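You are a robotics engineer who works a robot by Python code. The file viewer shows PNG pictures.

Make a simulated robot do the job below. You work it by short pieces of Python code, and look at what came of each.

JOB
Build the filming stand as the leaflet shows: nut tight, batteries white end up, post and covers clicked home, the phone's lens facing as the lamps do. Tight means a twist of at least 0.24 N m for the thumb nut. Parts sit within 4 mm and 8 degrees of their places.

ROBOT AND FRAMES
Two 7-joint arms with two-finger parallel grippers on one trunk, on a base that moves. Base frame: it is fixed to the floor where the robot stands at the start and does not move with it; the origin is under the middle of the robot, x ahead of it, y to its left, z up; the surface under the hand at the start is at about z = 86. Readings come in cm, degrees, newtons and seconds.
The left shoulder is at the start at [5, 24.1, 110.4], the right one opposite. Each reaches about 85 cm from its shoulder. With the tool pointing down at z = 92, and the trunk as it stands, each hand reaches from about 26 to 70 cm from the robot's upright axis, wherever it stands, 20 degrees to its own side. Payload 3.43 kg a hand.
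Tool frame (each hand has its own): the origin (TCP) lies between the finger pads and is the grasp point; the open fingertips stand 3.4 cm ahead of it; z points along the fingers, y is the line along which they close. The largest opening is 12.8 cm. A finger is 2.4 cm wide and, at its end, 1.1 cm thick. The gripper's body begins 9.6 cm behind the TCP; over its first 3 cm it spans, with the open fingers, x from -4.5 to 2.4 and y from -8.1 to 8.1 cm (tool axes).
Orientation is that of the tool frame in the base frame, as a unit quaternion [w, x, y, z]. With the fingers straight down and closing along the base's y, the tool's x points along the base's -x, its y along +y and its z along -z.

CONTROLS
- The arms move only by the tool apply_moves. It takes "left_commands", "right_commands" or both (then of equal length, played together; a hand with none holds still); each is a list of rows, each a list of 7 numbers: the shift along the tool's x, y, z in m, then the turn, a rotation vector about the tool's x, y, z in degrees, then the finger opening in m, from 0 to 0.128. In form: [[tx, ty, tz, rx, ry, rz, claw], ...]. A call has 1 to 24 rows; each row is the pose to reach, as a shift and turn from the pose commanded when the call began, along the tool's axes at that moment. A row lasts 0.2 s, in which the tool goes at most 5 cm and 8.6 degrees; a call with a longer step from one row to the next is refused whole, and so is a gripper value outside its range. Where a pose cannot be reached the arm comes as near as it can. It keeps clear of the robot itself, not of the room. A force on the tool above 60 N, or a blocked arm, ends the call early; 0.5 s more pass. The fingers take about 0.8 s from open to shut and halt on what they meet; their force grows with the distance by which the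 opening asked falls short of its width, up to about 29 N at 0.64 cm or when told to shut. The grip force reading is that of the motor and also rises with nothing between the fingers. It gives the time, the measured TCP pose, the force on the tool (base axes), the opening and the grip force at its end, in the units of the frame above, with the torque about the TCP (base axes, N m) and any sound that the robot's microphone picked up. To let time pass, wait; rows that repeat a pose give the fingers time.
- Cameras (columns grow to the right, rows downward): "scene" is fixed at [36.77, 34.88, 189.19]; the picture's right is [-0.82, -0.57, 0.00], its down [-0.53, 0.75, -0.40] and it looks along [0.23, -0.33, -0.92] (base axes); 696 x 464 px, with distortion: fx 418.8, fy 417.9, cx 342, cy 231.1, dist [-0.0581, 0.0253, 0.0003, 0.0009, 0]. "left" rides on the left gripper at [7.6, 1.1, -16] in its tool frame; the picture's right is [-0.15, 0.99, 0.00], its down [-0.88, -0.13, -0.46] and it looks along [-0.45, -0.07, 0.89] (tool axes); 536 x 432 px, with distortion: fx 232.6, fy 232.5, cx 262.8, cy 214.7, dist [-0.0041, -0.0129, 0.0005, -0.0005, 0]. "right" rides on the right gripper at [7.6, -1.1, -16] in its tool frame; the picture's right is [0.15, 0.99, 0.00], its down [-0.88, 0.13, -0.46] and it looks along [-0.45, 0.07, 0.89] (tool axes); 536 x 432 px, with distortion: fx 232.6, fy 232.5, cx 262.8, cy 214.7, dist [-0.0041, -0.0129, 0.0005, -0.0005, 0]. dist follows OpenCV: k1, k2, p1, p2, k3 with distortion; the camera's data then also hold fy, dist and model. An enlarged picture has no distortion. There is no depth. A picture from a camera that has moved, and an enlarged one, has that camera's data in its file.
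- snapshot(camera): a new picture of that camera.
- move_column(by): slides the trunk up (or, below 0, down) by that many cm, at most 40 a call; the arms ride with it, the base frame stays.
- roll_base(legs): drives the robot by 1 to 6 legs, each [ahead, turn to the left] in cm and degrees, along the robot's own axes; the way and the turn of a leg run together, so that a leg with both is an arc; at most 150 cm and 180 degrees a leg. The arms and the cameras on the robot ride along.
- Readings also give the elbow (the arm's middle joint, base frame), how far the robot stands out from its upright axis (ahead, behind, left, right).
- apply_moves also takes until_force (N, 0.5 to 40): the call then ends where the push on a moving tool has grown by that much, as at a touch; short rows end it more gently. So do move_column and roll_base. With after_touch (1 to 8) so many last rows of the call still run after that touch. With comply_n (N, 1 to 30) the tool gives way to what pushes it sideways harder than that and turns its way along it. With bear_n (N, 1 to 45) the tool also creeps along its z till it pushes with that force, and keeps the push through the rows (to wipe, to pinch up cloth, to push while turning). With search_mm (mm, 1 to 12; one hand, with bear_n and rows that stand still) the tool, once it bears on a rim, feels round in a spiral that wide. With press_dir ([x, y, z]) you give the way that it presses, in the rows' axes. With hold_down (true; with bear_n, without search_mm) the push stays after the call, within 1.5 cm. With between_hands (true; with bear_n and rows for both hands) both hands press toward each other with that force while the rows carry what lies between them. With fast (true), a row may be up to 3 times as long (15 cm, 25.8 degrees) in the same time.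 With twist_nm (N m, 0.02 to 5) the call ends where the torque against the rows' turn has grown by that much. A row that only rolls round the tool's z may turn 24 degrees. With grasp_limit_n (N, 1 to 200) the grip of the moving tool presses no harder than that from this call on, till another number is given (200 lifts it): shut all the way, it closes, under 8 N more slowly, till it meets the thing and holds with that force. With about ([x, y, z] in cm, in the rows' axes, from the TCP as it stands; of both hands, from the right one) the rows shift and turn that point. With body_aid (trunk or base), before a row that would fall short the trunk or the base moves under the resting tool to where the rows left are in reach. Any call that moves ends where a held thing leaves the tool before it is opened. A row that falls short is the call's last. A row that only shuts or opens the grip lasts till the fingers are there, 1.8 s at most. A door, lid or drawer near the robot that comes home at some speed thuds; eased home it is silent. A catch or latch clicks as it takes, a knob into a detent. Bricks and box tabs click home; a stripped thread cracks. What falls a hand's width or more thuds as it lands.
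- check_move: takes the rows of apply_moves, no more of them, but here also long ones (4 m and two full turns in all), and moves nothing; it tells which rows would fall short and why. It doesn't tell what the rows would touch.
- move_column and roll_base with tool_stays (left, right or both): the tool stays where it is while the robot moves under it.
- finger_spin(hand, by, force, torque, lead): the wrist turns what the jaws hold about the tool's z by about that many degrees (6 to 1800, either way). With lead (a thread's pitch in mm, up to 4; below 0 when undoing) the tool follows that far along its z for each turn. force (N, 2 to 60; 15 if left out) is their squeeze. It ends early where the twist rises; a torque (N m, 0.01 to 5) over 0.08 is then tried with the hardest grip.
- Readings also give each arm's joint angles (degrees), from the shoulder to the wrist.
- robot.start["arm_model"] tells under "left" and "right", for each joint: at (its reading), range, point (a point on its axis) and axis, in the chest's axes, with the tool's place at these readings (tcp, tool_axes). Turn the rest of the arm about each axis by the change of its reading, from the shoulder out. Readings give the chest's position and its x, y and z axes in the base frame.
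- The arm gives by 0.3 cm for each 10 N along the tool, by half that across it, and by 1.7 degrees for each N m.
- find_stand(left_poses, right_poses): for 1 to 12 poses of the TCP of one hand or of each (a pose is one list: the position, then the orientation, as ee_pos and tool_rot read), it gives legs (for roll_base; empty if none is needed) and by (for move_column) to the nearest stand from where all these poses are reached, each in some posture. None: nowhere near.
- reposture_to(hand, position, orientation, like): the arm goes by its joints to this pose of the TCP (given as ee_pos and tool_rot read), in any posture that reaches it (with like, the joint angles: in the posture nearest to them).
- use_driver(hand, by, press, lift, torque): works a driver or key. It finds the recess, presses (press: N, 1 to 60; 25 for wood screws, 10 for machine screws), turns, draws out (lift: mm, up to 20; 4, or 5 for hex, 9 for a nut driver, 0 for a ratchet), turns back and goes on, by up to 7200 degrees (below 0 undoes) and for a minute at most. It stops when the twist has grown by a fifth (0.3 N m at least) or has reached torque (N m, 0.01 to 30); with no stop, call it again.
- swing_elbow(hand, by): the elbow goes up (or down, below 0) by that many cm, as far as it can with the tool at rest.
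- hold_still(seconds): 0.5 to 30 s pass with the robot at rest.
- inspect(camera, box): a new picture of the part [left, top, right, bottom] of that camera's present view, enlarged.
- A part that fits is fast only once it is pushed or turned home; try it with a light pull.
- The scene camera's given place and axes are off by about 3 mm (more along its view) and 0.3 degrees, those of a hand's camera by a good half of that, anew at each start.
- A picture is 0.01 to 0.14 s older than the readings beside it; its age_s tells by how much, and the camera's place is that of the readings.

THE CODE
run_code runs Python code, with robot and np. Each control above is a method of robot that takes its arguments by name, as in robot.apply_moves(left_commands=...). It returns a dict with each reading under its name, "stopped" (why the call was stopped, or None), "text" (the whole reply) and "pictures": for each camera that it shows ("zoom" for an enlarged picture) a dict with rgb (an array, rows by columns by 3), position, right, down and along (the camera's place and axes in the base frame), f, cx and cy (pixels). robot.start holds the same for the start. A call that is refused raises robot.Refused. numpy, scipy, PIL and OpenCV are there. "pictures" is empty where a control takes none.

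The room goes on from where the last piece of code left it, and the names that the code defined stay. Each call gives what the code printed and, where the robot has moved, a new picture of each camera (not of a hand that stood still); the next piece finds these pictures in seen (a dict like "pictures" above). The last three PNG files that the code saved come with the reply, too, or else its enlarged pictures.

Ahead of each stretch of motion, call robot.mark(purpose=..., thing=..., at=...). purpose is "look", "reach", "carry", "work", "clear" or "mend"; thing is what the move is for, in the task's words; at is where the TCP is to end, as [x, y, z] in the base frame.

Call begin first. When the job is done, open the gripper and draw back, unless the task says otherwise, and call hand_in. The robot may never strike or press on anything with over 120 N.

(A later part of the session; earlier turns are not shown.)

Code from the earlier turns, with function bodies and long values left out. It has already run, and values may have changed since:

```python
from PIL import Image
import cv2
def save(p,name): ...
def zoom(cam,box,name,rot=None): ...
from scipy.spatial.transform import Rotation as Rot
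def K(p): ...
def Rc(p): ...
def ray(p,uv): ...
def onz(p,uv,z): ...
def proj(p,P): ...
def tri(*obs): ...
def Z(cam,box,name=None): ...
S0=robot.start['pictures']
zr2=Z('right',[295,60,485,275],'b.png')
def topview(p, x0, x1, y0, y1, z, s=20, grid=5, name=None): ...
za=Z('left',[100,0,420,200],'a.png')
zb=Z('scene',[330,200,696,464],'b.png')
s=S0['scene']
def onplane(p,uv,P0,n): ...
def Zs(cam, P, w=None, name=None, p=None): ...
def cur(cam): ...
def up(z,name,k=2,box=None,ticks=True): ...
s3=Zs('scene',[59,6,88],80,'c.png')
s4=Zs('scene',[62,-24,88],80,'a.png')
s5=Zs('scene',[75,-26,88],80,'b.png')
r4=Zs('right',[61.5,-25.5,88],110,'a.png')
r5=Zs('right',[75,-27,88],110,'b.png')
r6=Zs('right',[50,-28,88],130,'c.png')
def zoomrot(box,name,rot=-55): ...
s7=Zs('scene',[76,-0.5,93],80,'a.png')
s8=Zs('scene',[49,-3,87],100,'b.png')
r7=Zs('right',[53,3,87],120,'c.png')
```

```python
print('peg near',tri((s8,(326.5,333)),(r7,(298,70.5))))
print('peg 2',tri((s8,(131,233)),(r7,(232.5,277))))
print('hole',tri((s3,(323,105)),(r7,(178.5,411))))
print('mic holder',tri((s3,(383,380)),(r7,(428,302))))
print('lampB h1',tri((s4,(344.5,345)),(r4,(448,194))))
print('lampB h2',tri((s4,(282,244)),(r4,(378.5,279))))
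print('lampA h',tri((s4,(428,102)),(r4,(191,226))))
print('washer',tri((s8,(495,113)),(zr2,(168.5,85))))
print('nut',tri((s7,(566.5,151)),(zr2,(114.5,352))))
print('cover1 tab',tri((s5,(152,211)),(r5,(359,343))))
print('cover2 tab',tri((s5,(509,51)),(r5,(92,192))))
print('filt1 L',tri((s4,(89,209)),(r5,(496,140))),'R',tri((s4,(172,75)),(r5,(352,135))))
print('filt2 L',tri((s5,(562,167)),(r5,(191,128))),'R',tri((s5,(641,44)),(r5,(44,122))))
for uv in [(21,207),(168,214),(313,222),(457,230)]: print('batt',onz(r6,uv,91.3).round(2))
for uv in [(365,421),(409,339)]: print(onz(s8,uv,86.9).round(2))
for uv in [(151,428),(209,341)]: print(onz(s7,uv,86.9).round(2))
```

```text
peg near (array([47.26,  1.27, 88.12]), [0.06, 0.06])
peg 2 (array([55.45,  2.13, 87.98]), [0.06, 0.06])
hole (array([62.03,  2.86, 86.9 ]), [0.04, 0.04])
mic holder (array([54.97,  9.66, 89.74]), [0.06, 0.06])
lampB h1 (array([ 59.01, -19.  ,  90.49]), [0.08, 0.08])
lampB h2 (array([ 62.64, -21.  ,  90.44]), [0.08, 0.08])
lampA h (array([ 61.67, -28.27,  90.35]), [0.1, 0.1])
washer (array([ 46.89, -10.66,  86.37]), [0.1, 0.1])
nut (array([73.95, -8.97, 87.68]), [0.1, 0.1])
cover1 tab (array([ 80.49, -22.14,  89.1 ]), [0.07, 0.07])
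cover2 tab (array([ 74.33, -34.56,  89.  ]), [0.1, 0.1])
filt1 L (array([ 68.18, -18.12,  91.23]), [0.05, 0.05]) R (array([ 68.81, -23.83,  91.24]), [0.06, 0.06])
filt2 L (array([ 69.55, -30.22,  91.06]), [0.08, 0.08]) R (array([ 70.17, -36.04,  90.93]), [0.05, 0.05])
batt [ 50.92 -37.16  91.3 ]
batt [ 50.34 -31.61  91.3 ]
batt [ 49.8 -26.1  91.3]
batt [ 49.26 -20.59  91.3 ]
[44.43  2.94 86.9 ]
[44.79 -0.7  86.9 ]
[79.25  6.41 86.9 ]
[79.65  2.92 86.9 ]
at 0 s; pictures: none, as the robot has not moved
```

```python
from scipy.optimize import least_squares
AM=robot.start['arm_model']
def fk(hand,q):
    m=AM[hand]; R=np.eye(3); t=np.zeros(3); pts=[]
    for i in range(7):
        a=np.array(m['axis'][i]); a/=np.linalg.norm(a); p=np.array(m['point'][i])
        pts.append(R@p+t)
        th=np.radians(q[i]-m['at'][i]); Kx=np.array([[0,-a[2],a[1]],[a[2],0,-a[0]],[-a[1],a[0],0]])
        Ri=np.eye(3)+np.sin(th)*Kx+(1-np.cos(th))*Kx@Kx
        t=R@(p-Ri@p)+t; R=R@Ri
    return R@np.array(m['tcp'])+t, R@np.array(m['tool_axes']).T, np.array(pts)
def Rz(a): return Rot.from_euler('z',a,degrees=True).as_matrix()
def Ry(a): return Rot.from_euler('y',a,degrees=True).as_matrix()
def Rx(a): return Rot.from_euler('x',a,degrees=True).as_matrix()
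R0=np.diag([-1.,1,-1])
def TR(yaw,tilt=0,roll=0):
    # tilt>0: fingers swing toward the yaw direction (forward); roll>0: fingers swing to the left
    return Rz(yaw)@Ry(-tilt)@Rx(roll)@R0
def quat(R):
    q=Rot.from_matrix(R).as_quat(); return [float(q[3]),float(q[0]),float(q[1]),float(q[2])]
def Rq(q): return Rot.from_quat([q[1],q[2],q[3],q[0]]).as_matrix()
def ik(hand,P,R,chest,head,q0,wreg=0.002):
    Rb=Rz(head); Pc=Rb.T@(np.array(P,float)-np.array(chest)); Rc_=Rb.T@R
    rg=np.array(AM[hand]['range']); q0=np.clip(np.array(q0,float),rg[:,0]+.5,rg[:,1]-.5)
    def f(q):
        p,r,_=fk(hand,q)
        return np.r_[p-Pc,20*Rot.from_matrix(r@Rc_.T).as_rotvec(),wreg*(q-q0)]
    o=least_squares(f,q0,bounds=(rg[:,0],rg[:,1]),max_nfev=60)
    e=np.linalg.norm(o.fun[:6]); pts=fk(hand,o.x)[2]@Rb.T+np.array(chest)
    return e,o.x,pts
print(TR(0,30)[:,2],TR(0,0,30)[:,2])
th=18.4; C=np.array([50.4,35.0]); uu=np.array([-np.sin(np.radians(th)),np.cos(np.radians(th))])
T={'post':([76,-.7,98],6),'bar':([62,2.9,90],6),'wash':([46.9,-10.7,90],0),'nut':([74,-9,90],0),'lampA':([61.5,-30.4,91],-3),'lampB':([60.8,-20,91],-29),
'bat':([50.9,-37.2,93],6),'filt':([69.9,-33,93],6),'cov1':([80.5,-22,91],12),'cov2':([74.3,-34.6,91],6),'mic':([76.5,10,93],0),'phone':([67.5,-6,100],6),
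'ctr':([*C,104],th),'ctrbar':([*C,104],th-90),'ctrbar2':([*C,104],th+90),'L':([*(C+15*uu),104],th),'Lhi':([*(C+15*uu),114],th),'R':([*(C-15*uu),106],th),'ph':([*(C+6.6*uu),120],th)}
qr=robot.start['right_joint angles']
def evalstand(bx,by,head,cz):
    out=[]
    for k,(P,yaw) in T.items():
        e,q,pts=ik('right',P,TR(yaw),[bx,by,cz],head,qr)
        out.append(f"{k:7s} e={e:4.1f} q={np.round(q).astype(int)} elbow={pts[3].round(0)}")
    print('\n'.join(out))
evalstand(14,22,15,118)
```

```text
[ 0.5        0.        -0.8660254] [ 0.         0.5       -0.8660254]
post    e= 0.0 q=[ 104   51 -105   74   99  -88   31] elbow=[ 51. -17. 122.]
bar     e= 0.0 q=[ 100   64 -111  112   90  -78   57] elbow=[ 47. -22. 120.]
wash    e= 0.0 q=[ 105  110 -113  140   80  -88   46] elbow=[ 25. -31. 115.]
nut     e= 0.0 q=[  98   62 -110   78   96  -78   29] elbow=[ 47. -22. 120.]
lampA   e= 0.0 q=[ 107   97 -111   85   88  -86    7] elbow=[ 32. -30. 117.]
lampB   e= 0.0 q=[ 107   95 -112  103   87  -85   53] elbow=[ 33. -30. 117.]
bat     e= 0.0 q=[ 108  116 -101   92   82  -95  -15] elbow=[ 22. -31. 114.]
filt    e= 0.0 q=[ 103   78 -111   56   97  -85  -14] elbow=[ 41. -27. 119.]
cov1    e= 0.0 q=[  91   52 -104   32  102  -83  -18] elbow=[ 51. -17. 118.]
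cov2    e= 0.0 q=[  90   63 -105   27  104  -83  -28] elbow=[ 47. -22. 118.]
mic     e= 0.0 q=[  97   37 -105   69   99  -82   46] elbow=[ 54. -10. 121.]
phone   e= 0.0 q=[ 111   70 -106   98   97  -93   36] elbow=[ 44. -24. 122.]
ctr     e= 0.0 q=[112   8 -96  95 111 -85  81] elbow=[ 54.   5. 129.]
ctrbar  e= 0.0 q=[ 132    2 -119   95  134  -67  159] elbow=[ 48.   7. 138.]
ctrbar2 e= 0.0 q=[104   8 -88  95 105 -92  -7] elbow=[ 55.   5. 126.]
L       e= 0.0 q=[110 -21 -95  63 112 -88  79] elbow=[ 47.  19. 128.]
Lhi     e= 0.0 q=[121 -23 -90  51 120 -98  73] elbow=[ 44.  20. 132.]
R       e= 0.0 q=[115  35 -98 110 112 -89  70] elbow=[ 53.  -9. 129.]
ph      e= 0.0 q=[ 127   -7  -89   64  125 -102   72] elbow=[ 47.  12. 136.]
at 0 s; pictures: none, as the robot has not moved
```

```python
print(tri((za,(187,55)),(zb,(327,329))),tri((za,(238,12)),(zb,(351,364))),tri((za,(23,87)),(zb,(387,196))))
A=onz(s,(207,298),86);B=onz(s,(295,174),86); d=(B-A)/np.linalg.norm(B-A)
Pq=onplane(s,(146,254),A,d); print(A,B,Pq,np.degrees(np.arctan2(Pq[2]-86,np.linalg.norm((Pq-A)[:2]))),np.linalg.norm(Pq-A))
for st in [(16,26,20,120),(16,28,15,120),(17,25,24,120)]:
    print(st); evalstand(*st)
```

```text
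(array([-0.56,  1.82, 42.68]), [0.29, 0.29]) (array([ 4.3 , 12.02, 74.21]), [1.78, 1.78]) (array([  9.61, -13.95,  76.75]), [0.22, 0.22])
[79.90077309 32.87362491 86.        ] [83.80578885 -8.79158906 86.        ] [ 89.06446675  33.73247969 105.6882163 ] 64.94483770624178 21.733310236130862
(16, 26, 20, 120)
post    e= 0.0 q=[ 106   68 -109   86   96  -87   30] elbow=[ 51. -17. 123.]
bar     e= 0.0 q=[ 101   81 -115  121   84  -77   53] elbow=[ 45. -21. 120.]
wash    e= 0.0 q=[ 100  130 -111  140   75  -87   31] elbow=[ 20. -24. 116.]
nut     e= 0.0 q=[ 100   78 -114   85   93  -76   26] elbow=[ 47. -20. 121.]
lampA   e= 0.0 q=[ 106  109 -109   83   85  -86   -2] elbow=[ 32. -26. 117.]
lampB   e= 0.0 q=[ 106  110 -111  104   83  -86   44] elbow=[ 31. -26. 117.]
bat     e= 0.0 q=[104 125 -99  85  82 -92 -26] elbow=[ 23. -25. 116.]
filt    e= 0.0 q=[ 105   90 -113   55   95  -84  -21] elbow=[ 42. -23. 120.]
cov1    e= 0.0 q=[  91   67 -108   41  103  -79  -19] elbow=[ 51. -16. 120.]
cov2    e= 0.0 q=[  86   72 -106   24  108  -81  -35] elbow=[ 49. -18. 119.]
mic     e= 0.0 q=[  98   54 -109   84   96  -79   49] elbow=[ 56. -11. 122.]
phone   e= 0.0 q=[ 112   87 -107  105   93  -95   32] elbow=[ 43. -23. 121.]
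ctr     e= 0.0 q=[112  20 -98 112 109 -83  90] elbow=[ 58.   6. 131.]
ctrbar  e= 0.0 q=[ 146    4 -133  112  146  -51  155] elbow=[ 46.  11. 145.]
ctrbar2 e= 0.0 q=[104  21 -90 112 104 -90   2] elbow=[ 59.   6. 127.]
L       e= 0.0 q=[110  -7 -97  85 111 -83  91] elbow=[ 54.  20. 130.]
Lhi     e= 0.0 q=[122  -8 -92  76 122 -91  86] elbow=[ 51.  20. 136.]
R       e= 0.0 q=[ 117   50 -100  124  110  -89   75] elbow=[ 55.  -9. 129.]
ph      e= 0.0 q=[129   7 -92  86 129 -95  82] elbow=[ 52.  12. 140.]
(16, 28, 15, 120)
post    e= 0.0 q=[ 104   61 -108   80   98  -86   26] elbow=[ 50. -15. 123.]
bar     e= 0.0 q=[ 100   75 -114  116   86  -76   50] elbow=[ 44. -20. 121.]
wash    e= 0.0 q=[ 101  122 -112  136   77  -86   30] elbow=[ 20. -24. 116.]
nut     e= 0.0 q=[  98   70 -113   79   96  -76   23] elbow=[ 46. -18. 121.]
lampA   e= 0.0 q=[ 106   99 -113   76   89  -83   -4] elbow=[ 32. -25. 118.]
lampB   e= 0.0 q=[ 106  101 -113   98   86  -84   42] elbow=[ 31. -25. 118.]
bat     e= 0.0 q=[ 106  116 -102   80   83  -91  -27] elbow=[ 24. -25. 116.]
filt    e= 0.0 q=[  98   78 -112   44  101  -82  -26] elbow=[ 43. -21. 120.]
cov1    e= 0.0 q=[  87   54 -103   23  104  -82  -28] elbow=[ 52. -12. 118.]
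cov2    e= 0.9 q=[ 81  59 -90   8  97 -83 -43] elbow=[ 51. -14. 117.]
mic     e= 0.0 q=[  97   48 -107   79   97  -79   44] elbow=[ 54.  -9. 122.]
phone   e= 0.0 q=[ 111   80 -108  100   94  -93   29] elbow=[ 42. -21. 122.]
ctr     e= 0.0 q=[111  18 -97 111 109 -83  86] elbow=[ 56.   6. 131.]
ctrbar  e= 0.0 q=[ 141    6 -128  111  139  -55  157] elbow=[ 47.  10. 143.]
ctrbar2 e= 0.0 q=[103  19 -89 111 104 -90  -1] elbow=[ 57.   6. 127.]
L       e= 0.0 q=[111  -9 -96  85 111 -83  89] elbow=[ 53.  20. 130.]
Lhi     e= 0.0 q=[122 -10 -91  77 122 -91  83] elbow=[ 50.  20. 136.]
R       e= 0.0 q=[116  47 -99 122 110 -89  70] elbow=[ 52.  -9. 129.]
ph      e= 0.0 q=[129   5 -90  86 129 -95  79] elbow=[ 51.  12. 139.]
(17, 25, 24, 120)
post    e= 0.0 q=[ 108   76 -109   93   94  -88   34] elbow=[ 52. -18. 122.]
bar     e= 0.0 q=[ 102   88 -116  126   82  -79   56] elbow=[ 46. -22. 120.]
wash    e= 0.0 q=[  99  140 -110  143   74  -87   29] elbow=[ 20. -24. 116.]
nut     e= 0.0 q=[ 103   86 -115   92   90  -78   29] elbow=[ 47. -22. 120.]
lampA   e= 0.0 q=[ 105  118 -106   88   83  -88   -2] elbow=[ 32. -26. 116.]
lampB   e= 0.0 q=[ 106  119 -108  108   81  -88   44] elbow=[ 31. -26. 116.]
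bat     e= 0.0 q=[103 133 -96  88  81 -93 -27] elbow=[ 24. -25. 115.]
filt    e= 0.0 q=[ 108  100 -109   63   88  -87  -19] elbow=[ 41. -24. 118.]
cov1    e= 0.0 q=[  97   78 -113   53  101  -78  -14] elbow=[ 51. -19. 120.]
cov2    e= 0.0 q=[  98   86 -116   40  104  -79  -29] elbow=[ 48. -21. 120.]
mic     e= 0.0 q=[ 100   61 -110   91   95  -79   53] elbow=[ 57. -12. 122.]
phone   e= 0.0 q=[ 113   95 -105  111   91  -98   34] elbow=[ 44. -24. 119.]
ctr     e= 0.0 q=[113  23 -99 115 110 -82  95] elbow=[ 60.   7. 131.]
ctrbar  e= 0.0 q=[ 153    0 -139  115  156  -47  150] elbow=[ 45.  13. 147.]
ctrbar2 e= 0.0 q=[104  23 -90 115 104 -90   7] elbow=[ 62.   7. 127.]
L       e= 0.0 q=[111  -5 -97  87 111 -83  95] elbow=[ 56.  21. 131.]
Lhi     e= 0.0 q=[122  -6 -93  79 123 -90  89] elbow=[ 53.  20. 136.]
R       e= 0.0 q=[ 118   53 -101  129  111  -89   79] elbow=[ 57.  -9. 129.]
ph      e= 0.0 q=[130   9 -93  89 130 -95  86] elbow=[ 54.  12. 140.]
at 0 s; pictures: none, as the robot has not moved
```

```python
zl=Z('left',[330,0,536,200],'a.png')
l0=S0['left']
for uv in [(520,115),(535,5),(400,2),(270,2),(120,20)]: print(uv,onz(l0,uv,0).round(0))
topview(l0,-60,110,-90,170,0,s=4,grid=20,name='b.png');
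```

```text
(520, 115) [ 55. 152.   0.]
(535, 5) [  3. 150.   0.]
(400, 2) [-2. 80.  0.]
(270, 2) [-9. 22.  0.]
(120, 20) [-14. -47.   0.]
at 0 s; pictures: a.png, b.png
```

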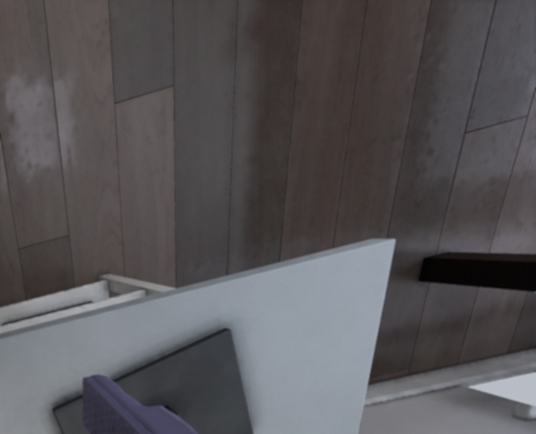

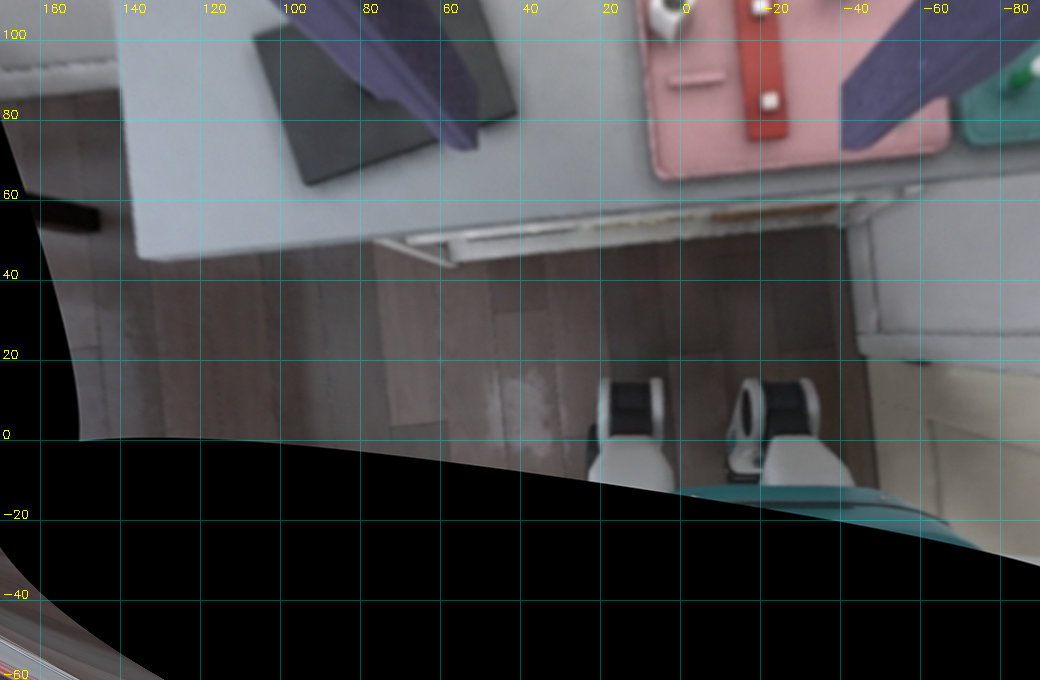

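```python
from scipy.spatial.transform import Slerp
ST={'last':robot.start}
def pose(hand,r=None):
    r=r or ST['last']; return np.array(r[hand+'_ee_pos'],float),Rq(r[hand+'_tool_rot'])
CLAW={'left':12.8,'right':12.8}
def plan(hand,wps,v=4.6,w=8.0,smooth=1.6,start=None):
    """wps: list of dict(P,R,g,v); returns list of absolute (P,R,g) per row"""
    P0,Rr=start or pose(hand); Ps=[P0];Rs=[Rr];gs=[CLAW[hand]];ts=[0.]
    for wp in wps:
        P=np.array(wp.get('P',Ps[-1]),float);R=wp.get('R',Rs[-1]);g=wp.get('g',gs[-1])
        ang=np.degrees(Rot.from_matrix(R@Rs[-1].T).magnitude())
        dt=max(np.linalg.norm(P-Ps[-1])/wp.get('v',v),ang/wp.get('w',w),wp.get('t',0.05))
        Ps.append(P);Rs.append(R);gs.append(g);ts.append(ts[-1]+dt)
    ts=np.array(ts);Tt=ts[-1]+smooth;n=int(np.ceil(Tt-1e-6)); sl=Slerp(ts,Rot.from_matrix(np.array(Rs)));Ps=np.array(Ps)
    out=[]
    for i in range(1,n+1):
        t=i*Tt/n; tt=np.clip(t-np.linspace(0,smooth,15),0,ts[-1])
        out.append((np.array([np.interp(tt,ts,Ps[:,k]).mean() for k in range(3)]),sl(tt).mean().as_matrix(),float(np.interp(tt,ts,gs).mean())))
    return out
def torows(start,ab):
    P0,R0_=start
    return [[*map(float,R0_.T@(P-P0)/100),*map(float,np.degrees(Rot.from_matrix(R0_.T@R).as_rotvec())),float(np.clip(g/100,0,.128))] for P,R,g in ab]
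def ypr(R):
    M=R@R0.T; a=Rot.from_matrix(M).as_euler('ZYX',degrees=True); return np.array([a[0],-a[1],a[2]])
def show(r,hands=('right',)):
    for h in hands:
        P,R=pose(h,r)
        print(h,'t',r['t'],'P',P,'ypr',ypr(R).round(2),'F',r[h+'_contact_force'],'M',r[h+'_moment'],'gap',r[h+'_finger_gap'],'gf',r[h+'_finger_force'],'q',r[h+'_joint angles'],'elb',r[h+'_elbow'])
    if r.get('stopped'): print('STOPPED',r['stopped'])
    known=('t:','left_','right_','trunk travel','robot x','stands out','chest ')
    ex=[l for l in r['text'].split('\n') if not l.startswith(known)]
    if ex: print('TEXT',ex)
def do(r,hands=('right',),quiet=False):
    ST['last']=r
    if not quiet: show(r,hands)
    return r
def play(abR=None,abL=None,check=False,quiet=False,**kw):
    A={h:list(a) for h,a in (('right',abR),('left',abL)) if a}
    n=max(len(a) for a in A.values())
    for a in A.values(): a+= [a[-1]]*(n-len(a))
    k=int(np.ceil(n/24)); cuts=np.linspace(0,n,k+1).round().astype(int); st={h:pose(h) for h in A}
    if check:
        idx=np.unique(np.linspace(0,n-1,min(n,24)).round().astype(int))
        r=robot.check_move(**{h+'_commands':torows(st[h],[A[h][i] for i in idx]) for h in A}); print(n,'rows',r['text']); return r
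    for c in range(k):
        r=robot.apply_moves(**{h+'_commands':torows(st[h],A[h][cuts[c]:cuts[c+1]]) for h in A},**kw)
        for h in A: CLAW[h]=A[h][cuts[c+1]-1][2]; st[h]=A[h][cuts[c+1]-1][:2]
        do(r,tuple(A),quiet=quiet or (c<k-1 and not r.get('stopped')))
        if r.get('stopped'): break
    return r
aR=plan('right',[dict(P=[58,4,106],R=TR(15,55))])
aL=plan('left',[dict(P=[33,34,109],R=TR(-55,30)),dict(P=[32,36,102],R=TR(-80,50))])
play(aR,aL,check=True);
```

```text
14 rows left hand would fall short: row 8, 9, 10, 11, 12, 13, 14 (row 8: joint 7 at its end (1 is at the shoulder); short by 1.7 cm and 4.0 degrees; another posture of the arm reaches the last pose; with body_aid the robot looks for a place from which the rows are in reach)
at 0 s; pictures: scene
```

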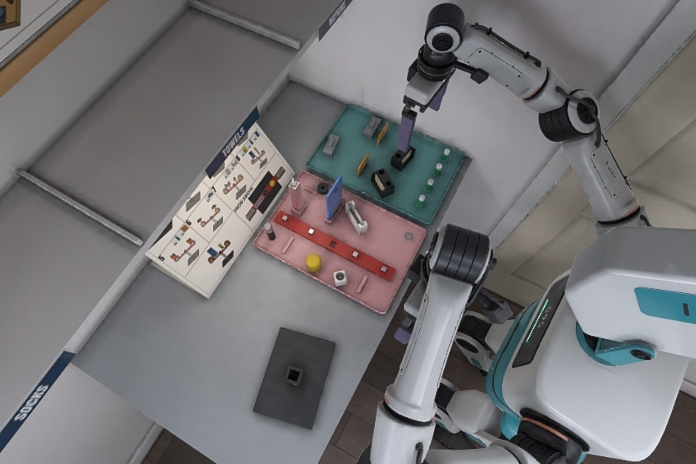

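```python
aL=plan('left',[dict(P=[33,32,110],R=TR(55,-40)),dict(P=[32,37,101],R=TR(100,-78))])
q=robot.start['left_joint angles']
for P,R,g in aL[::2]+aL[-1:]:
    e,q,pts=ik('left',P,R,[0,0,110.3],0,q); print(round(e,2),q.round(0),pts[3].round(0),pts[5].round(0))
q=robot.start['right_joint angles']
for P,R,g in aR[::2]+aR[-1:]:
    e,q,pts=ik('right',P,R,[0,0,110.3],0,q); print(round(e,2),q.round(0),pts[3].round(0),pts[5].round(0))
play(aR,aL,check=True);
```

```text
0.0 [ 129.   31.  -81.   92.  -51.  115. -105.] [ 26.  38. 128.] [ 36.  13. 142.]
0.0 [126.  40. -83.  94. -46. 115. -98.] [ 25.  42. 125.] [ 38.  20. 140.]
0.0 [124.  50. -86.  95. -42. 114. -93.] [ 23.  47. 122.] [ 40.  27. 137.]
0.0 [121.  60. -88.  95. -39. 115. -88.] [ 20.  50. 119.] [ 41.  34. 133.]
0.0 [121.  69. -95.  92. -36. 115. -86.] [ 16.  52. 117.] [ 42.  42. 129.]
0.0 [118.  78. -97.  93. -33. 110. -84.] [ 12.  54. 114.] [ 40.  49. 124.]
0.0 [ 115.   88. -100.   95.  -29.  102.  -85.] [  8.  55. 111.] [ 37.  54. 119.]
0.0 [ 112.   98. -105.   97.  -24.   94.  -87.] [  3.  55. 109.] [ 33.  57. 113.]
0.0 [ 110.  106. -111.   99.  -19.   87.  -91.] [ -1.  54. 107.] [ 29.  59. 107.]
0.0 [ 110.  107. -112.   99.  -18.   86.  -91.] [ -2.  54. 107.] [ 28.  60. 106.]
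0.0 [ 122.   20.  -96.   45.  108. -112.   26.] [ 30. -33. 126.] [ 55. -22. 139.]
0.0 [121.  26. -93.  70. 103. -96.  41.] [ 30. -36. 125.] [ 50. -16. 135.]
0.0 [119.  26. -93.  87.  91. -80.  55.] [ 30. -36. 124.] [ 45. -10. 130.]
0.0 [115.  20. -96.  97.  71. -71.  71.] [ 32. -33. 123.] [ 41.  -4. 124.]
0.0 [112.  15. -98. 100.  57. -68.  81.] [ 33. -30. 122.] [ 39.  -1. 120.]
0.0 [112.  15. -98. 100.  57. -68.  81.] [ 33. -30. 122.] [ 39.  -1. 120.]
18 rows every row is in reach
at 0 s; pictures: scene
```

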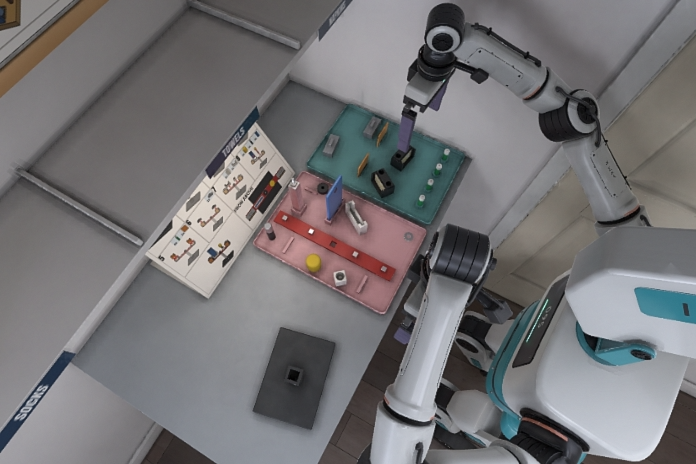

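```python
PARTS={'bar0':[47,1.3,87],'bar1':[56,2,87],'hole':[62,2.9,87],'bar2':[69,3.6,87],'bar3':[77,4.4,87],'washer':[46.9,-10.7,86.4],'nut':[74,-9,87.5],'lampA':[61.3,-30.4,88.5],'lampB':[61,-20,88.5],
'bat12':[50.6,-34.4,89],'bat34':[49.5,-23.3,89],'filt1':[68.5,-21,89],'filt2':[69.9,-33,89],'cov1':[80.5,-22,88],'cov2':[74.3,-34.6,88],'cradle':[61,-6,88],'mich':[55,9.7,88],'foam':[63,10,89],'mic':[76.5,10,90],'phone':[67.5,-6,93],'post':[76,-.6,93]}
V0={c:{k:Zs(c,P,p=S0[c]) for k,P in PARTS.items()} for c in ('right','scene')}
V0['scene']['sock']=Zs('scene',[50.4,35,88],p=S0['scene'])
aR=plan('right',[dict(P=[57,-7,112],R=TR(8,18)),dict(P=[58,4,106],R=TR(15,55))])
robot.mark(purpose='look',thing='leaflet',at=[58,4,106])
r=play(aR,aL)
print(r['text'])
```

```text
right t 4.1 P [ 58.09   4.08 106.2 ] ypr [14.96 54.88 -0.13] F [0.2, 0.0, 0.7] M [-0.01, 0.03, -0.01] gap 12.82 gf 0.0 q [117.3, 14.2, -103.4, 99.4, 59.9, -64.1, 83.4] elb [32.28, -30.1, 124.37]
left t 4.1 P [ 32.    36.88 101.04] ypr [100.84 -77.94   0.63] F [0.2, -0.2, -0.1] M [0.0, 0.0, -0.01] gap 12.79 gf 0.0 q [116.2, 107.8, -116.3, 99.3, -19.9, 86.7, -89.1] elb [-1.58, 54.09, 106.02]
TEXT ["left joints allow a turn about the tool's z of: [110.0, -280.0]", "right joints allow a turn about the tool's z of: [150.0, -280.0]"]
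t: 4.1
left_ee_pos: [32.0, 36.88, 101.04]
left_tool_rot: [0.404, 0.597, -0.498, 0.482]
left_contact_force: [0.2, -0.2, -0.1]
left_moment: [0.0, 0.0, -0.01]
left_finger_gap: 12.79
left_finger_force: 0.0
left_joint angles: [116.2, 107.8, -116.3, 99.3, -19.9, 86.7, -89.1]
left_elbow: [-1.58, 54.09, 106.02]
right_ee_pos: [58.09, 4.08, 106.2]
right_tool_rot: [0.457, -0.115, 0.88, 0.059]
right_contact_force: [0.2, 0.0, 0.7]
right_moment: [-0.01, 0.03, -0.01]
right_finger_gap: 12.82
right_finger_force: 0.0
right_joint angles: [117.3, 14.2, -103.4, 99.4, 59.9, -64.1, 83.4]
right_elbow: [32.28, -30.1, 124.37]
left joints allow a turn about the tool's z of: [110.0, -280.0]
right joints allow a turn about the tool's z of: [150.0, -280.0]
trunk travel left (down, up): [-27.5, 12.6]
robot x, y, heading: [-0.17, 0.09, -0.0]
stands out: [63.3, 28.0, 64.2, 35.5]
chest position: [0.1, -0.13, 110.27]
chest axes: [[1.0, 0.0, -0.0001], [0.0, 1.0, 0.0001], [0.0001, -0.0001, 1.0]]
at 4 s; pictures: scene, right, left, 089_zoom.png, 090_zoom.png, 091_zoom.png
```

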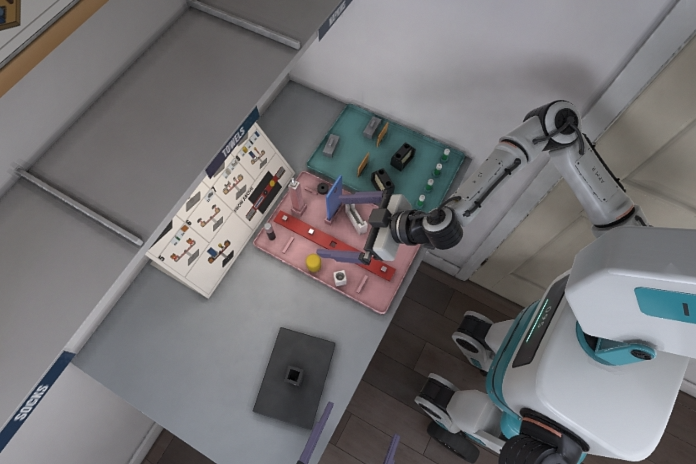

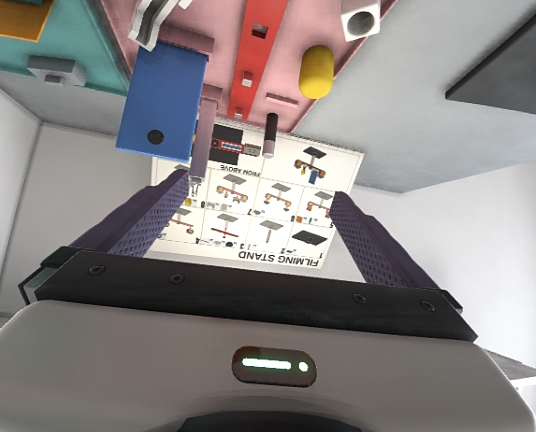

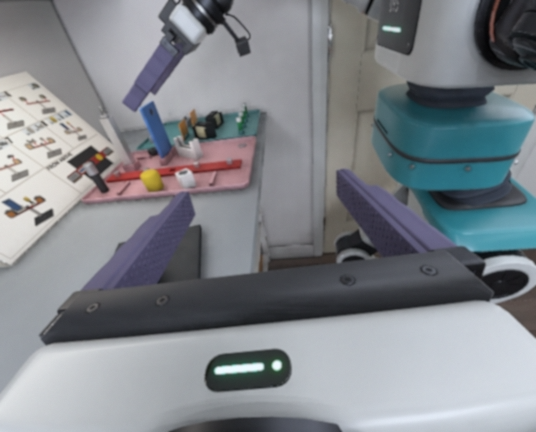

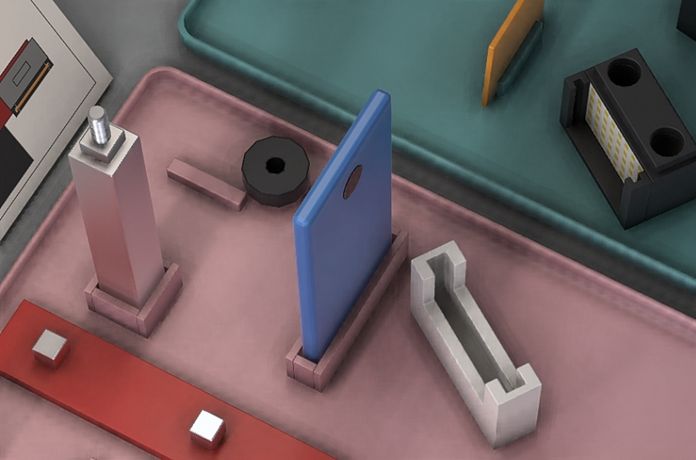

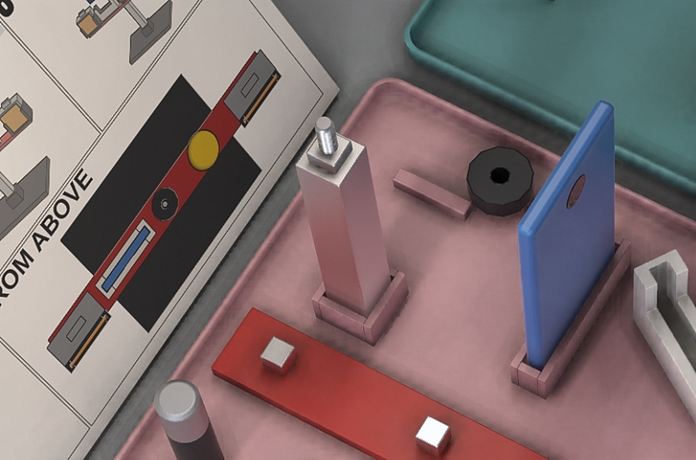

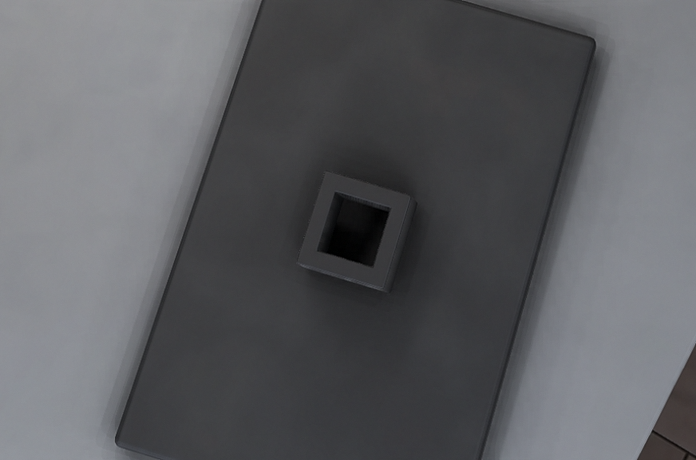

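```python
def zr(cam,box,name,rot=180,k=1.6):
    z=Z(cam,box); a=Image.fromarray(np.asarray(z['rgb']).astype(np.uint8)); a=a.resize((int(a.width*k),int(a.height*k)),Image.BICUBIC).rotate(rot); a.save(name); return z
zr('right',[245,200,335,272],'a.png'); zr('right',[160,195,250,267],'b.png'); zr('right',[150,120,365,275],'c.png');
```

```text
at 4 s; pictures: a.png, b.png, c.png
```

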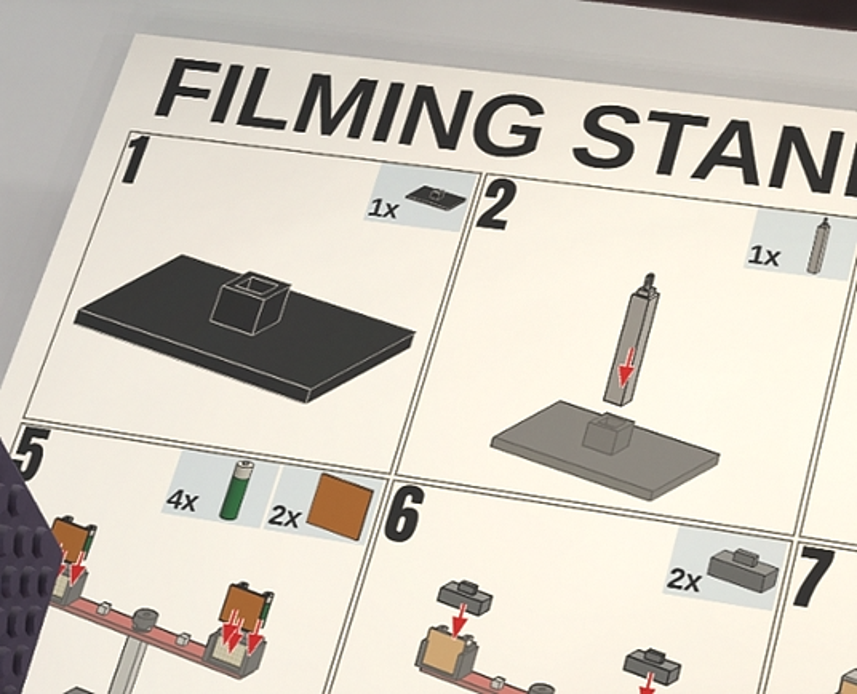

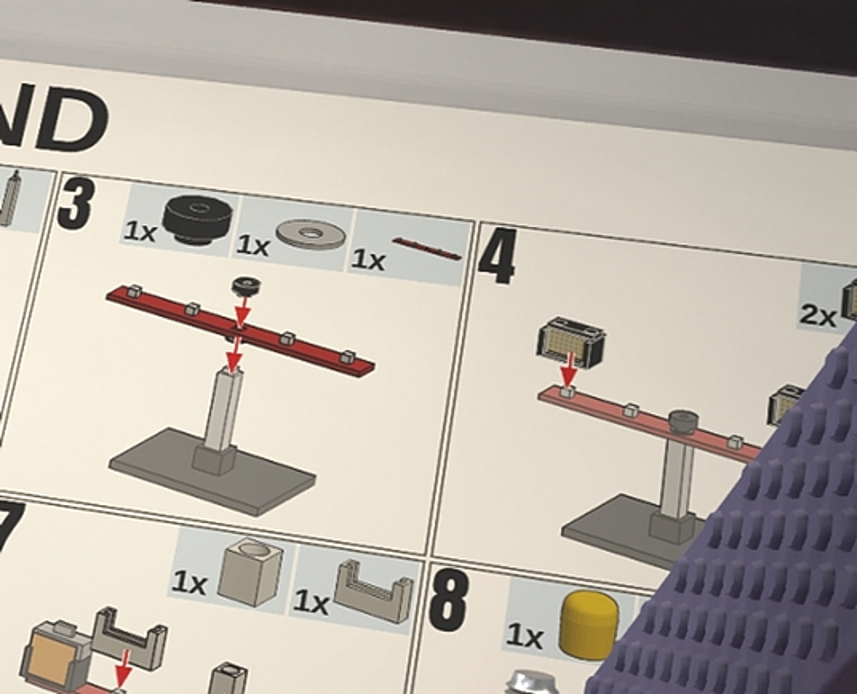

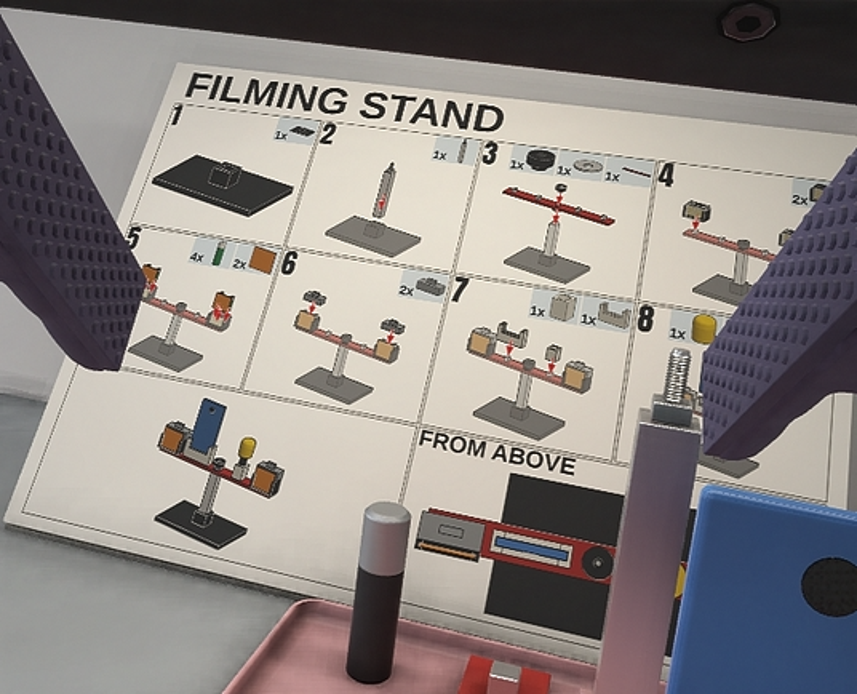

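```python
z=Z('right',[205,212,250,248]); a=Image.fromarray(z['rgb']).resize((1072,868),Image.BICUBIC).rotate(180); a.save('a.png')
z=Z('scene',[200,240,232,262]); Image.fromarray(z['rgb']).rotate(-55,resample=Image.BICUBIC,expand=True).save('b.png')
p1=cur('right'); V1={k:Zs('right',P,p=p1) for k,P in PARTS.items() if 0<proj(p1,P)[0][0]<536 and 0<proj(p1,P)[0][1]<270}
V1['posttop']=Zs('right',[76,-.6,96],p=p1); V1['phonetop']=Zs('right',[67.5,-6,97],120,p=p1)
print(V1.keys())
def sheet(zs,name,cols=2,k=1):
    ims=[np.asarray(z['rgb'] if isinstance(z,dict) else z).astype(np.uint8) for z in zs]
    h=max(i.shape[0] for i in ims); w=max(i.shape[1] for i in ims); rows=-(-len(ims)//cols)
    o=np.zeros((rows*h,cols*w,3),np.uint8)
    for n,i in enumerate(ims): o[n//cols*h:n//cols*h+i.shape[0],n%cols*w:n%cols*w+i.shape[1]]=i
    if k!=1: o=cv2.resize(o,None,fx=k,fy=k,interpolation=cv2.INTER_CUBIC)
    Image.fromarray(o).save(name)
sheet([V1['posttop'],V1['post'],V1['mic'],V1['foam']],'c.png')
```

```text
dict_keys(['hole', 'bar2', 'bar3', 'nut', 'filt1', 'cov1', 'mich', 'foam', 'mic', 'phone', 'post', 'posttop', 'phonetop'])
at 4 s; pictures: a.png, b.png, c.png
```

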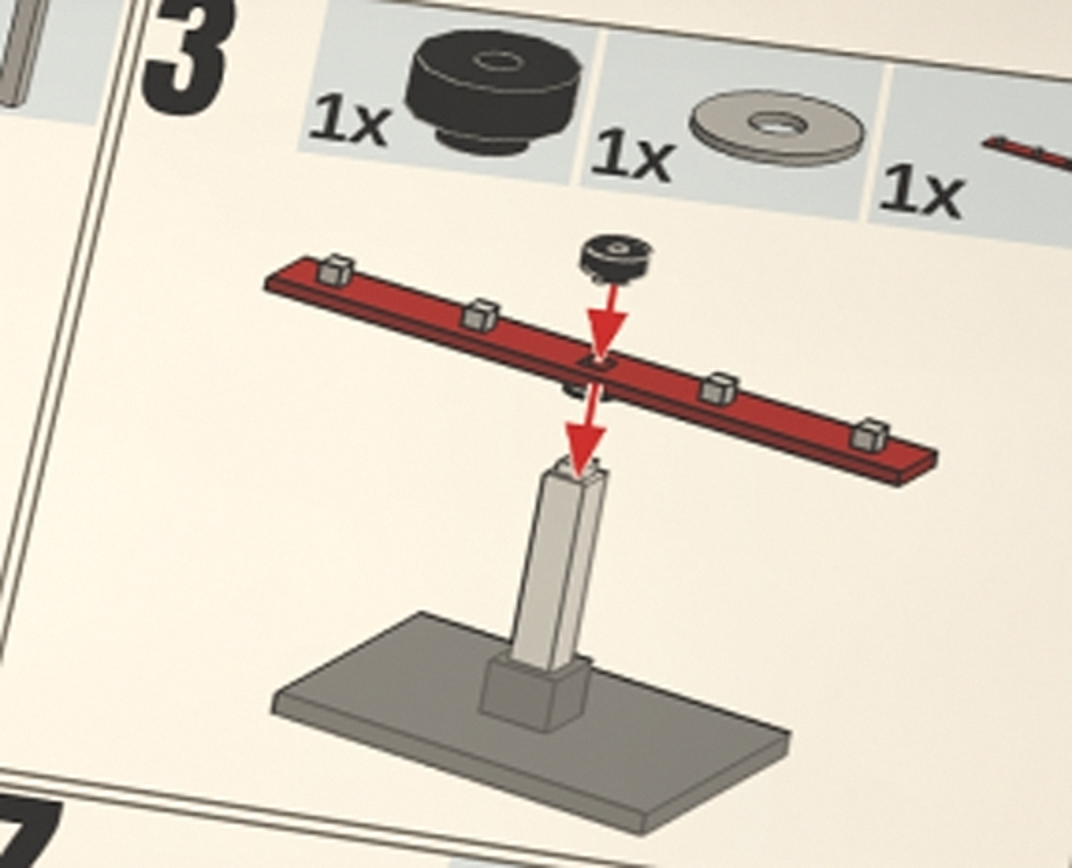

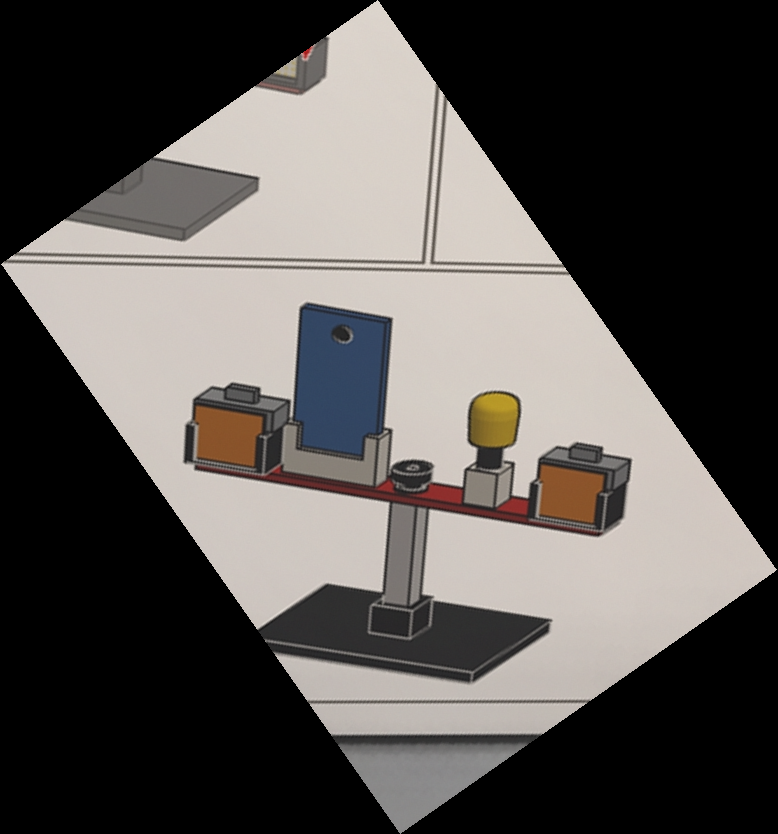

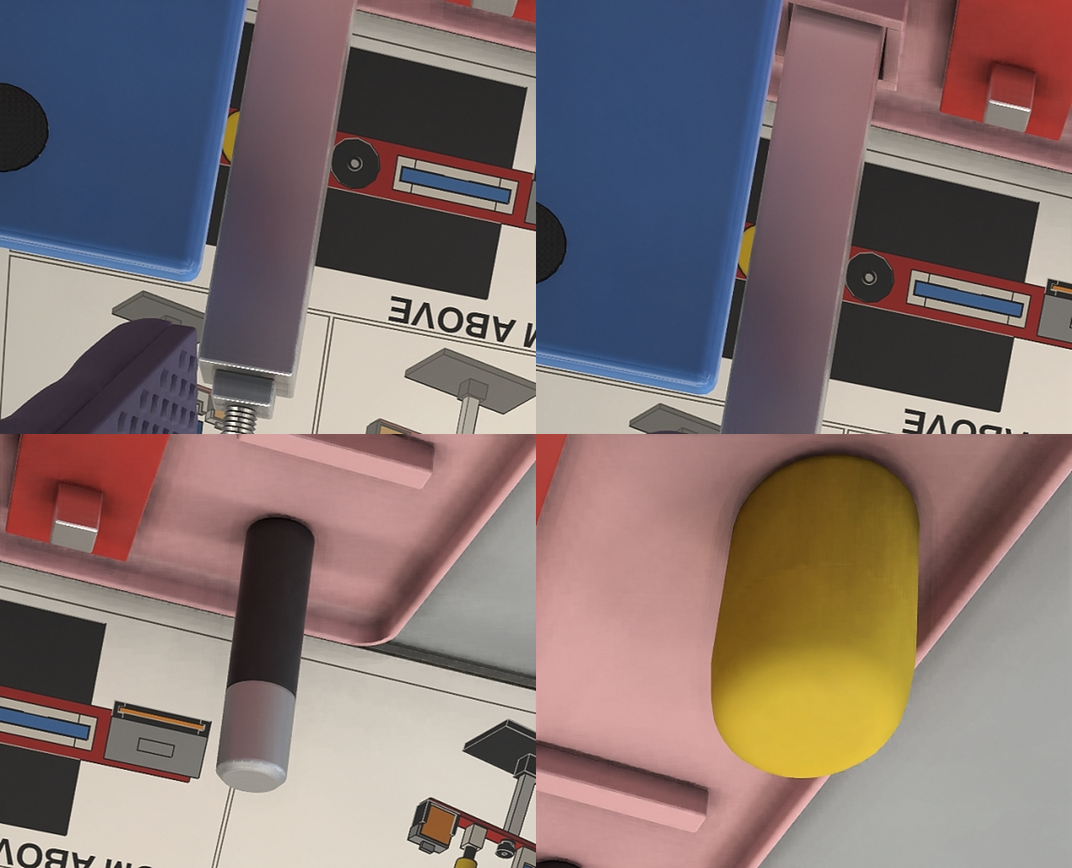

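```python
V1['stud']=Zs('right',[76,-.6,99.3],45,p=p1)
V1['foamtop']=Zs('right',[63,10,89],p=p1)
save(V1['stud'],'a.png'); sheet([V1['phonetop'],V1['hole']],'b.png'); sheet([V0['scene']['mic'],V0['scene']['foam']],'c.png')
print(V1['stud']['f'])
print('post shoulder near-left',tri((s7,(333,167)),(V1['posttop'],(293,373))))
print('post shoulder near-right',tri((s7,(372,109)),(V1['posttop'],(199,359))))
```

```text
2766.8
post shoulder near-left (array([ 74.68,   0.56, 100.14]), [0.08, 0.08])
post shoulder near-right (array([ 74.88,  -1.57, 100.22]), [0.08, 0.08])
at 4 s; pictures: a.png, b.png, c.png
```

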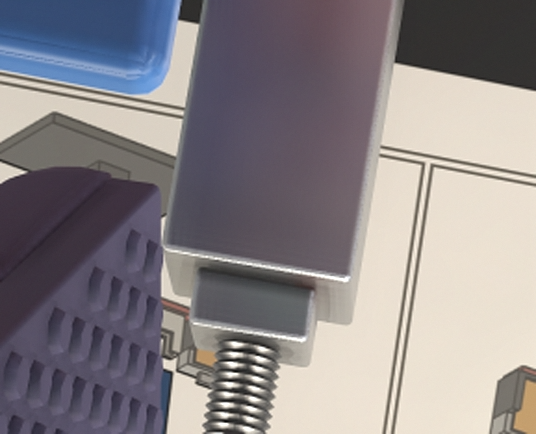

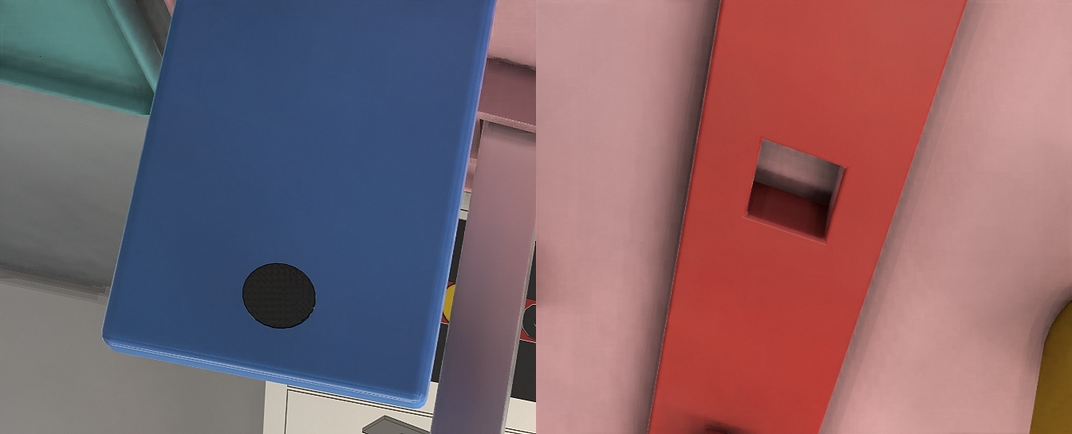

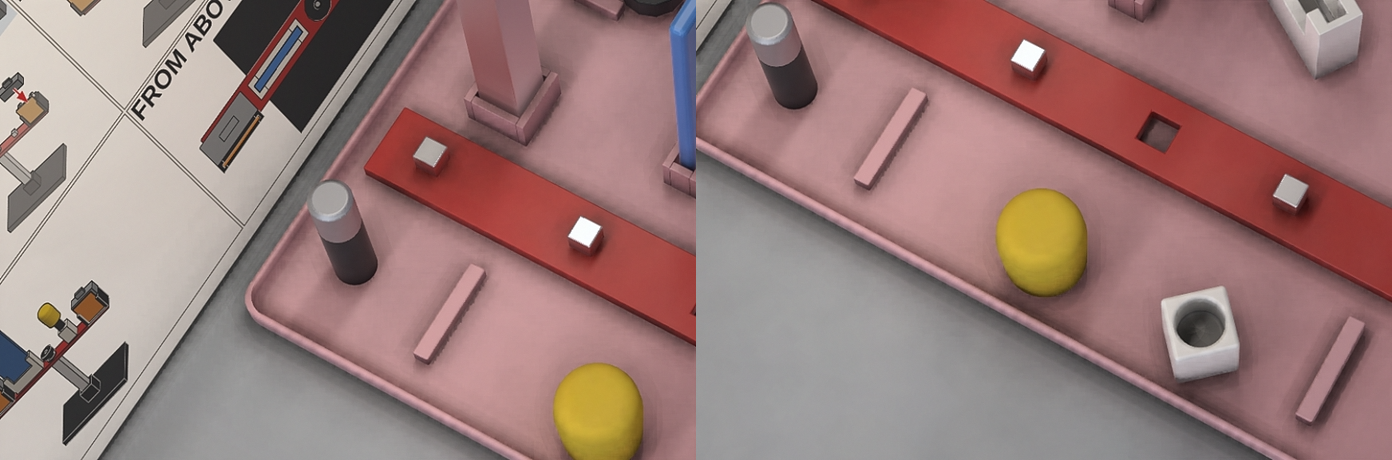

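```python
for uv in [(690,400),(690,460),(560,462),(350,462),(170,460)]: print(uv,onz(s,uv,0).round(0),onz(s,uv,110).round(0))
pl=cur('left')
for uv in [(535,100),(535,200),(535,20),(520,300)]: print(uv,ray(pl,uv)[1].round(2))
Z('left',[380,0,536,320],'a.png'); Z('scene',[500,330,696,464],'b.png');
```

```text
(690, 400) [-84. -53.   0.] [-14.  -2. 110.]
(690, 460) [-91. -30.   0.] [-17.   8. 110.]
(560, 462) [-47.   1.   0.] [  2.  21. 110.]
(350, 462) [23. 49.  0.] [ 31.  41. 110.]
(170, 460) [83. 91.  0.] [ 56.  58. 110.]
(535, 100) [-0.61 -0.76 -0.24]
(535, 200) [-0.63 -0.62 -0.47]
(535, 20) [-0.58 -0.82 -0.05]
(520, 300) [-0.58 -0.43 -0.69]
at 4 s; pictures: a.png, b.png
```

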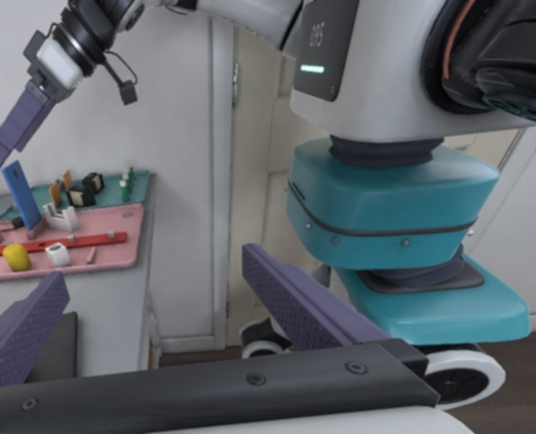

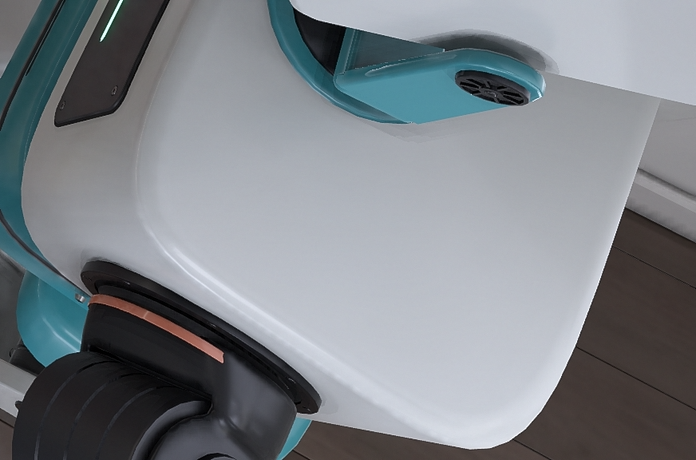

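```python
robot.mark(purpose='reach',thing='post',at=[68.6,48.6,115])
r=do(robot.move_column(by=9),('right','left'))
r=do(robot.roll_base(legs=[[0,58],[29.4,0],[0,-38]]),('right','left'))
print(r['robot x, y, heading'],r['chest position'],r['stands out'])
```

```text
right t 5.8 P [ 57.97   4.11 115.27] ypr [14.96 54.88 -0.13] F [1.0, -0.1, -0.3] M [0.0, 0.02, -0.01] gap 12.82 gf 0.1 q [117.2, 14.2, -103.3, 99.3, 59.8, -64.2, 83.4] elb [32.63, -29.74, 132.86]
left t 5.8 P [ 31.98  36.9  110.  ] ypr [100.62 -77.83   0.75] F [-0.8, 0.1, -1.2] M [0.0, -0.01, 0.04] gap 12.79 gf 0.0 q [116.5, 107.8, -116.4, 99.2, -20.1, 86.9, -89.0] elb [-1.64, 54.29, 115.0]
right t 12.3 P [ 69.83  48.02 115.23] ypr [33.73 55.16 -0.32] F [0.8, -0.6, -0.1] M [-0.01, 0.01, 0.0] gap 12.82 gf 0.0 q [117.0, 14.4, -103.0, 99.6, 59.5, -64.4, 83.4] elb [56.68, 7.67, 132.82]
left t 12.3 P [ 34.65  71.   110.  ] ypr [119.45 -77.93   0.86] F [0.4, -1.0, -0.3] M [0.02, -0.01, 0.05] gap 12.79 gf 0.1 q [116.3, 107.6, -116.3, 99.2, -19.9, 86.9, -88.9] elb [-2.72, 76.42, 114.84]
[16.02, 25.85, 18.9] [16.25, 25.81, 119.27] [63.2, 28.0, 64.2, 35.5]
at 12 s; pictures: scene, right, left
```

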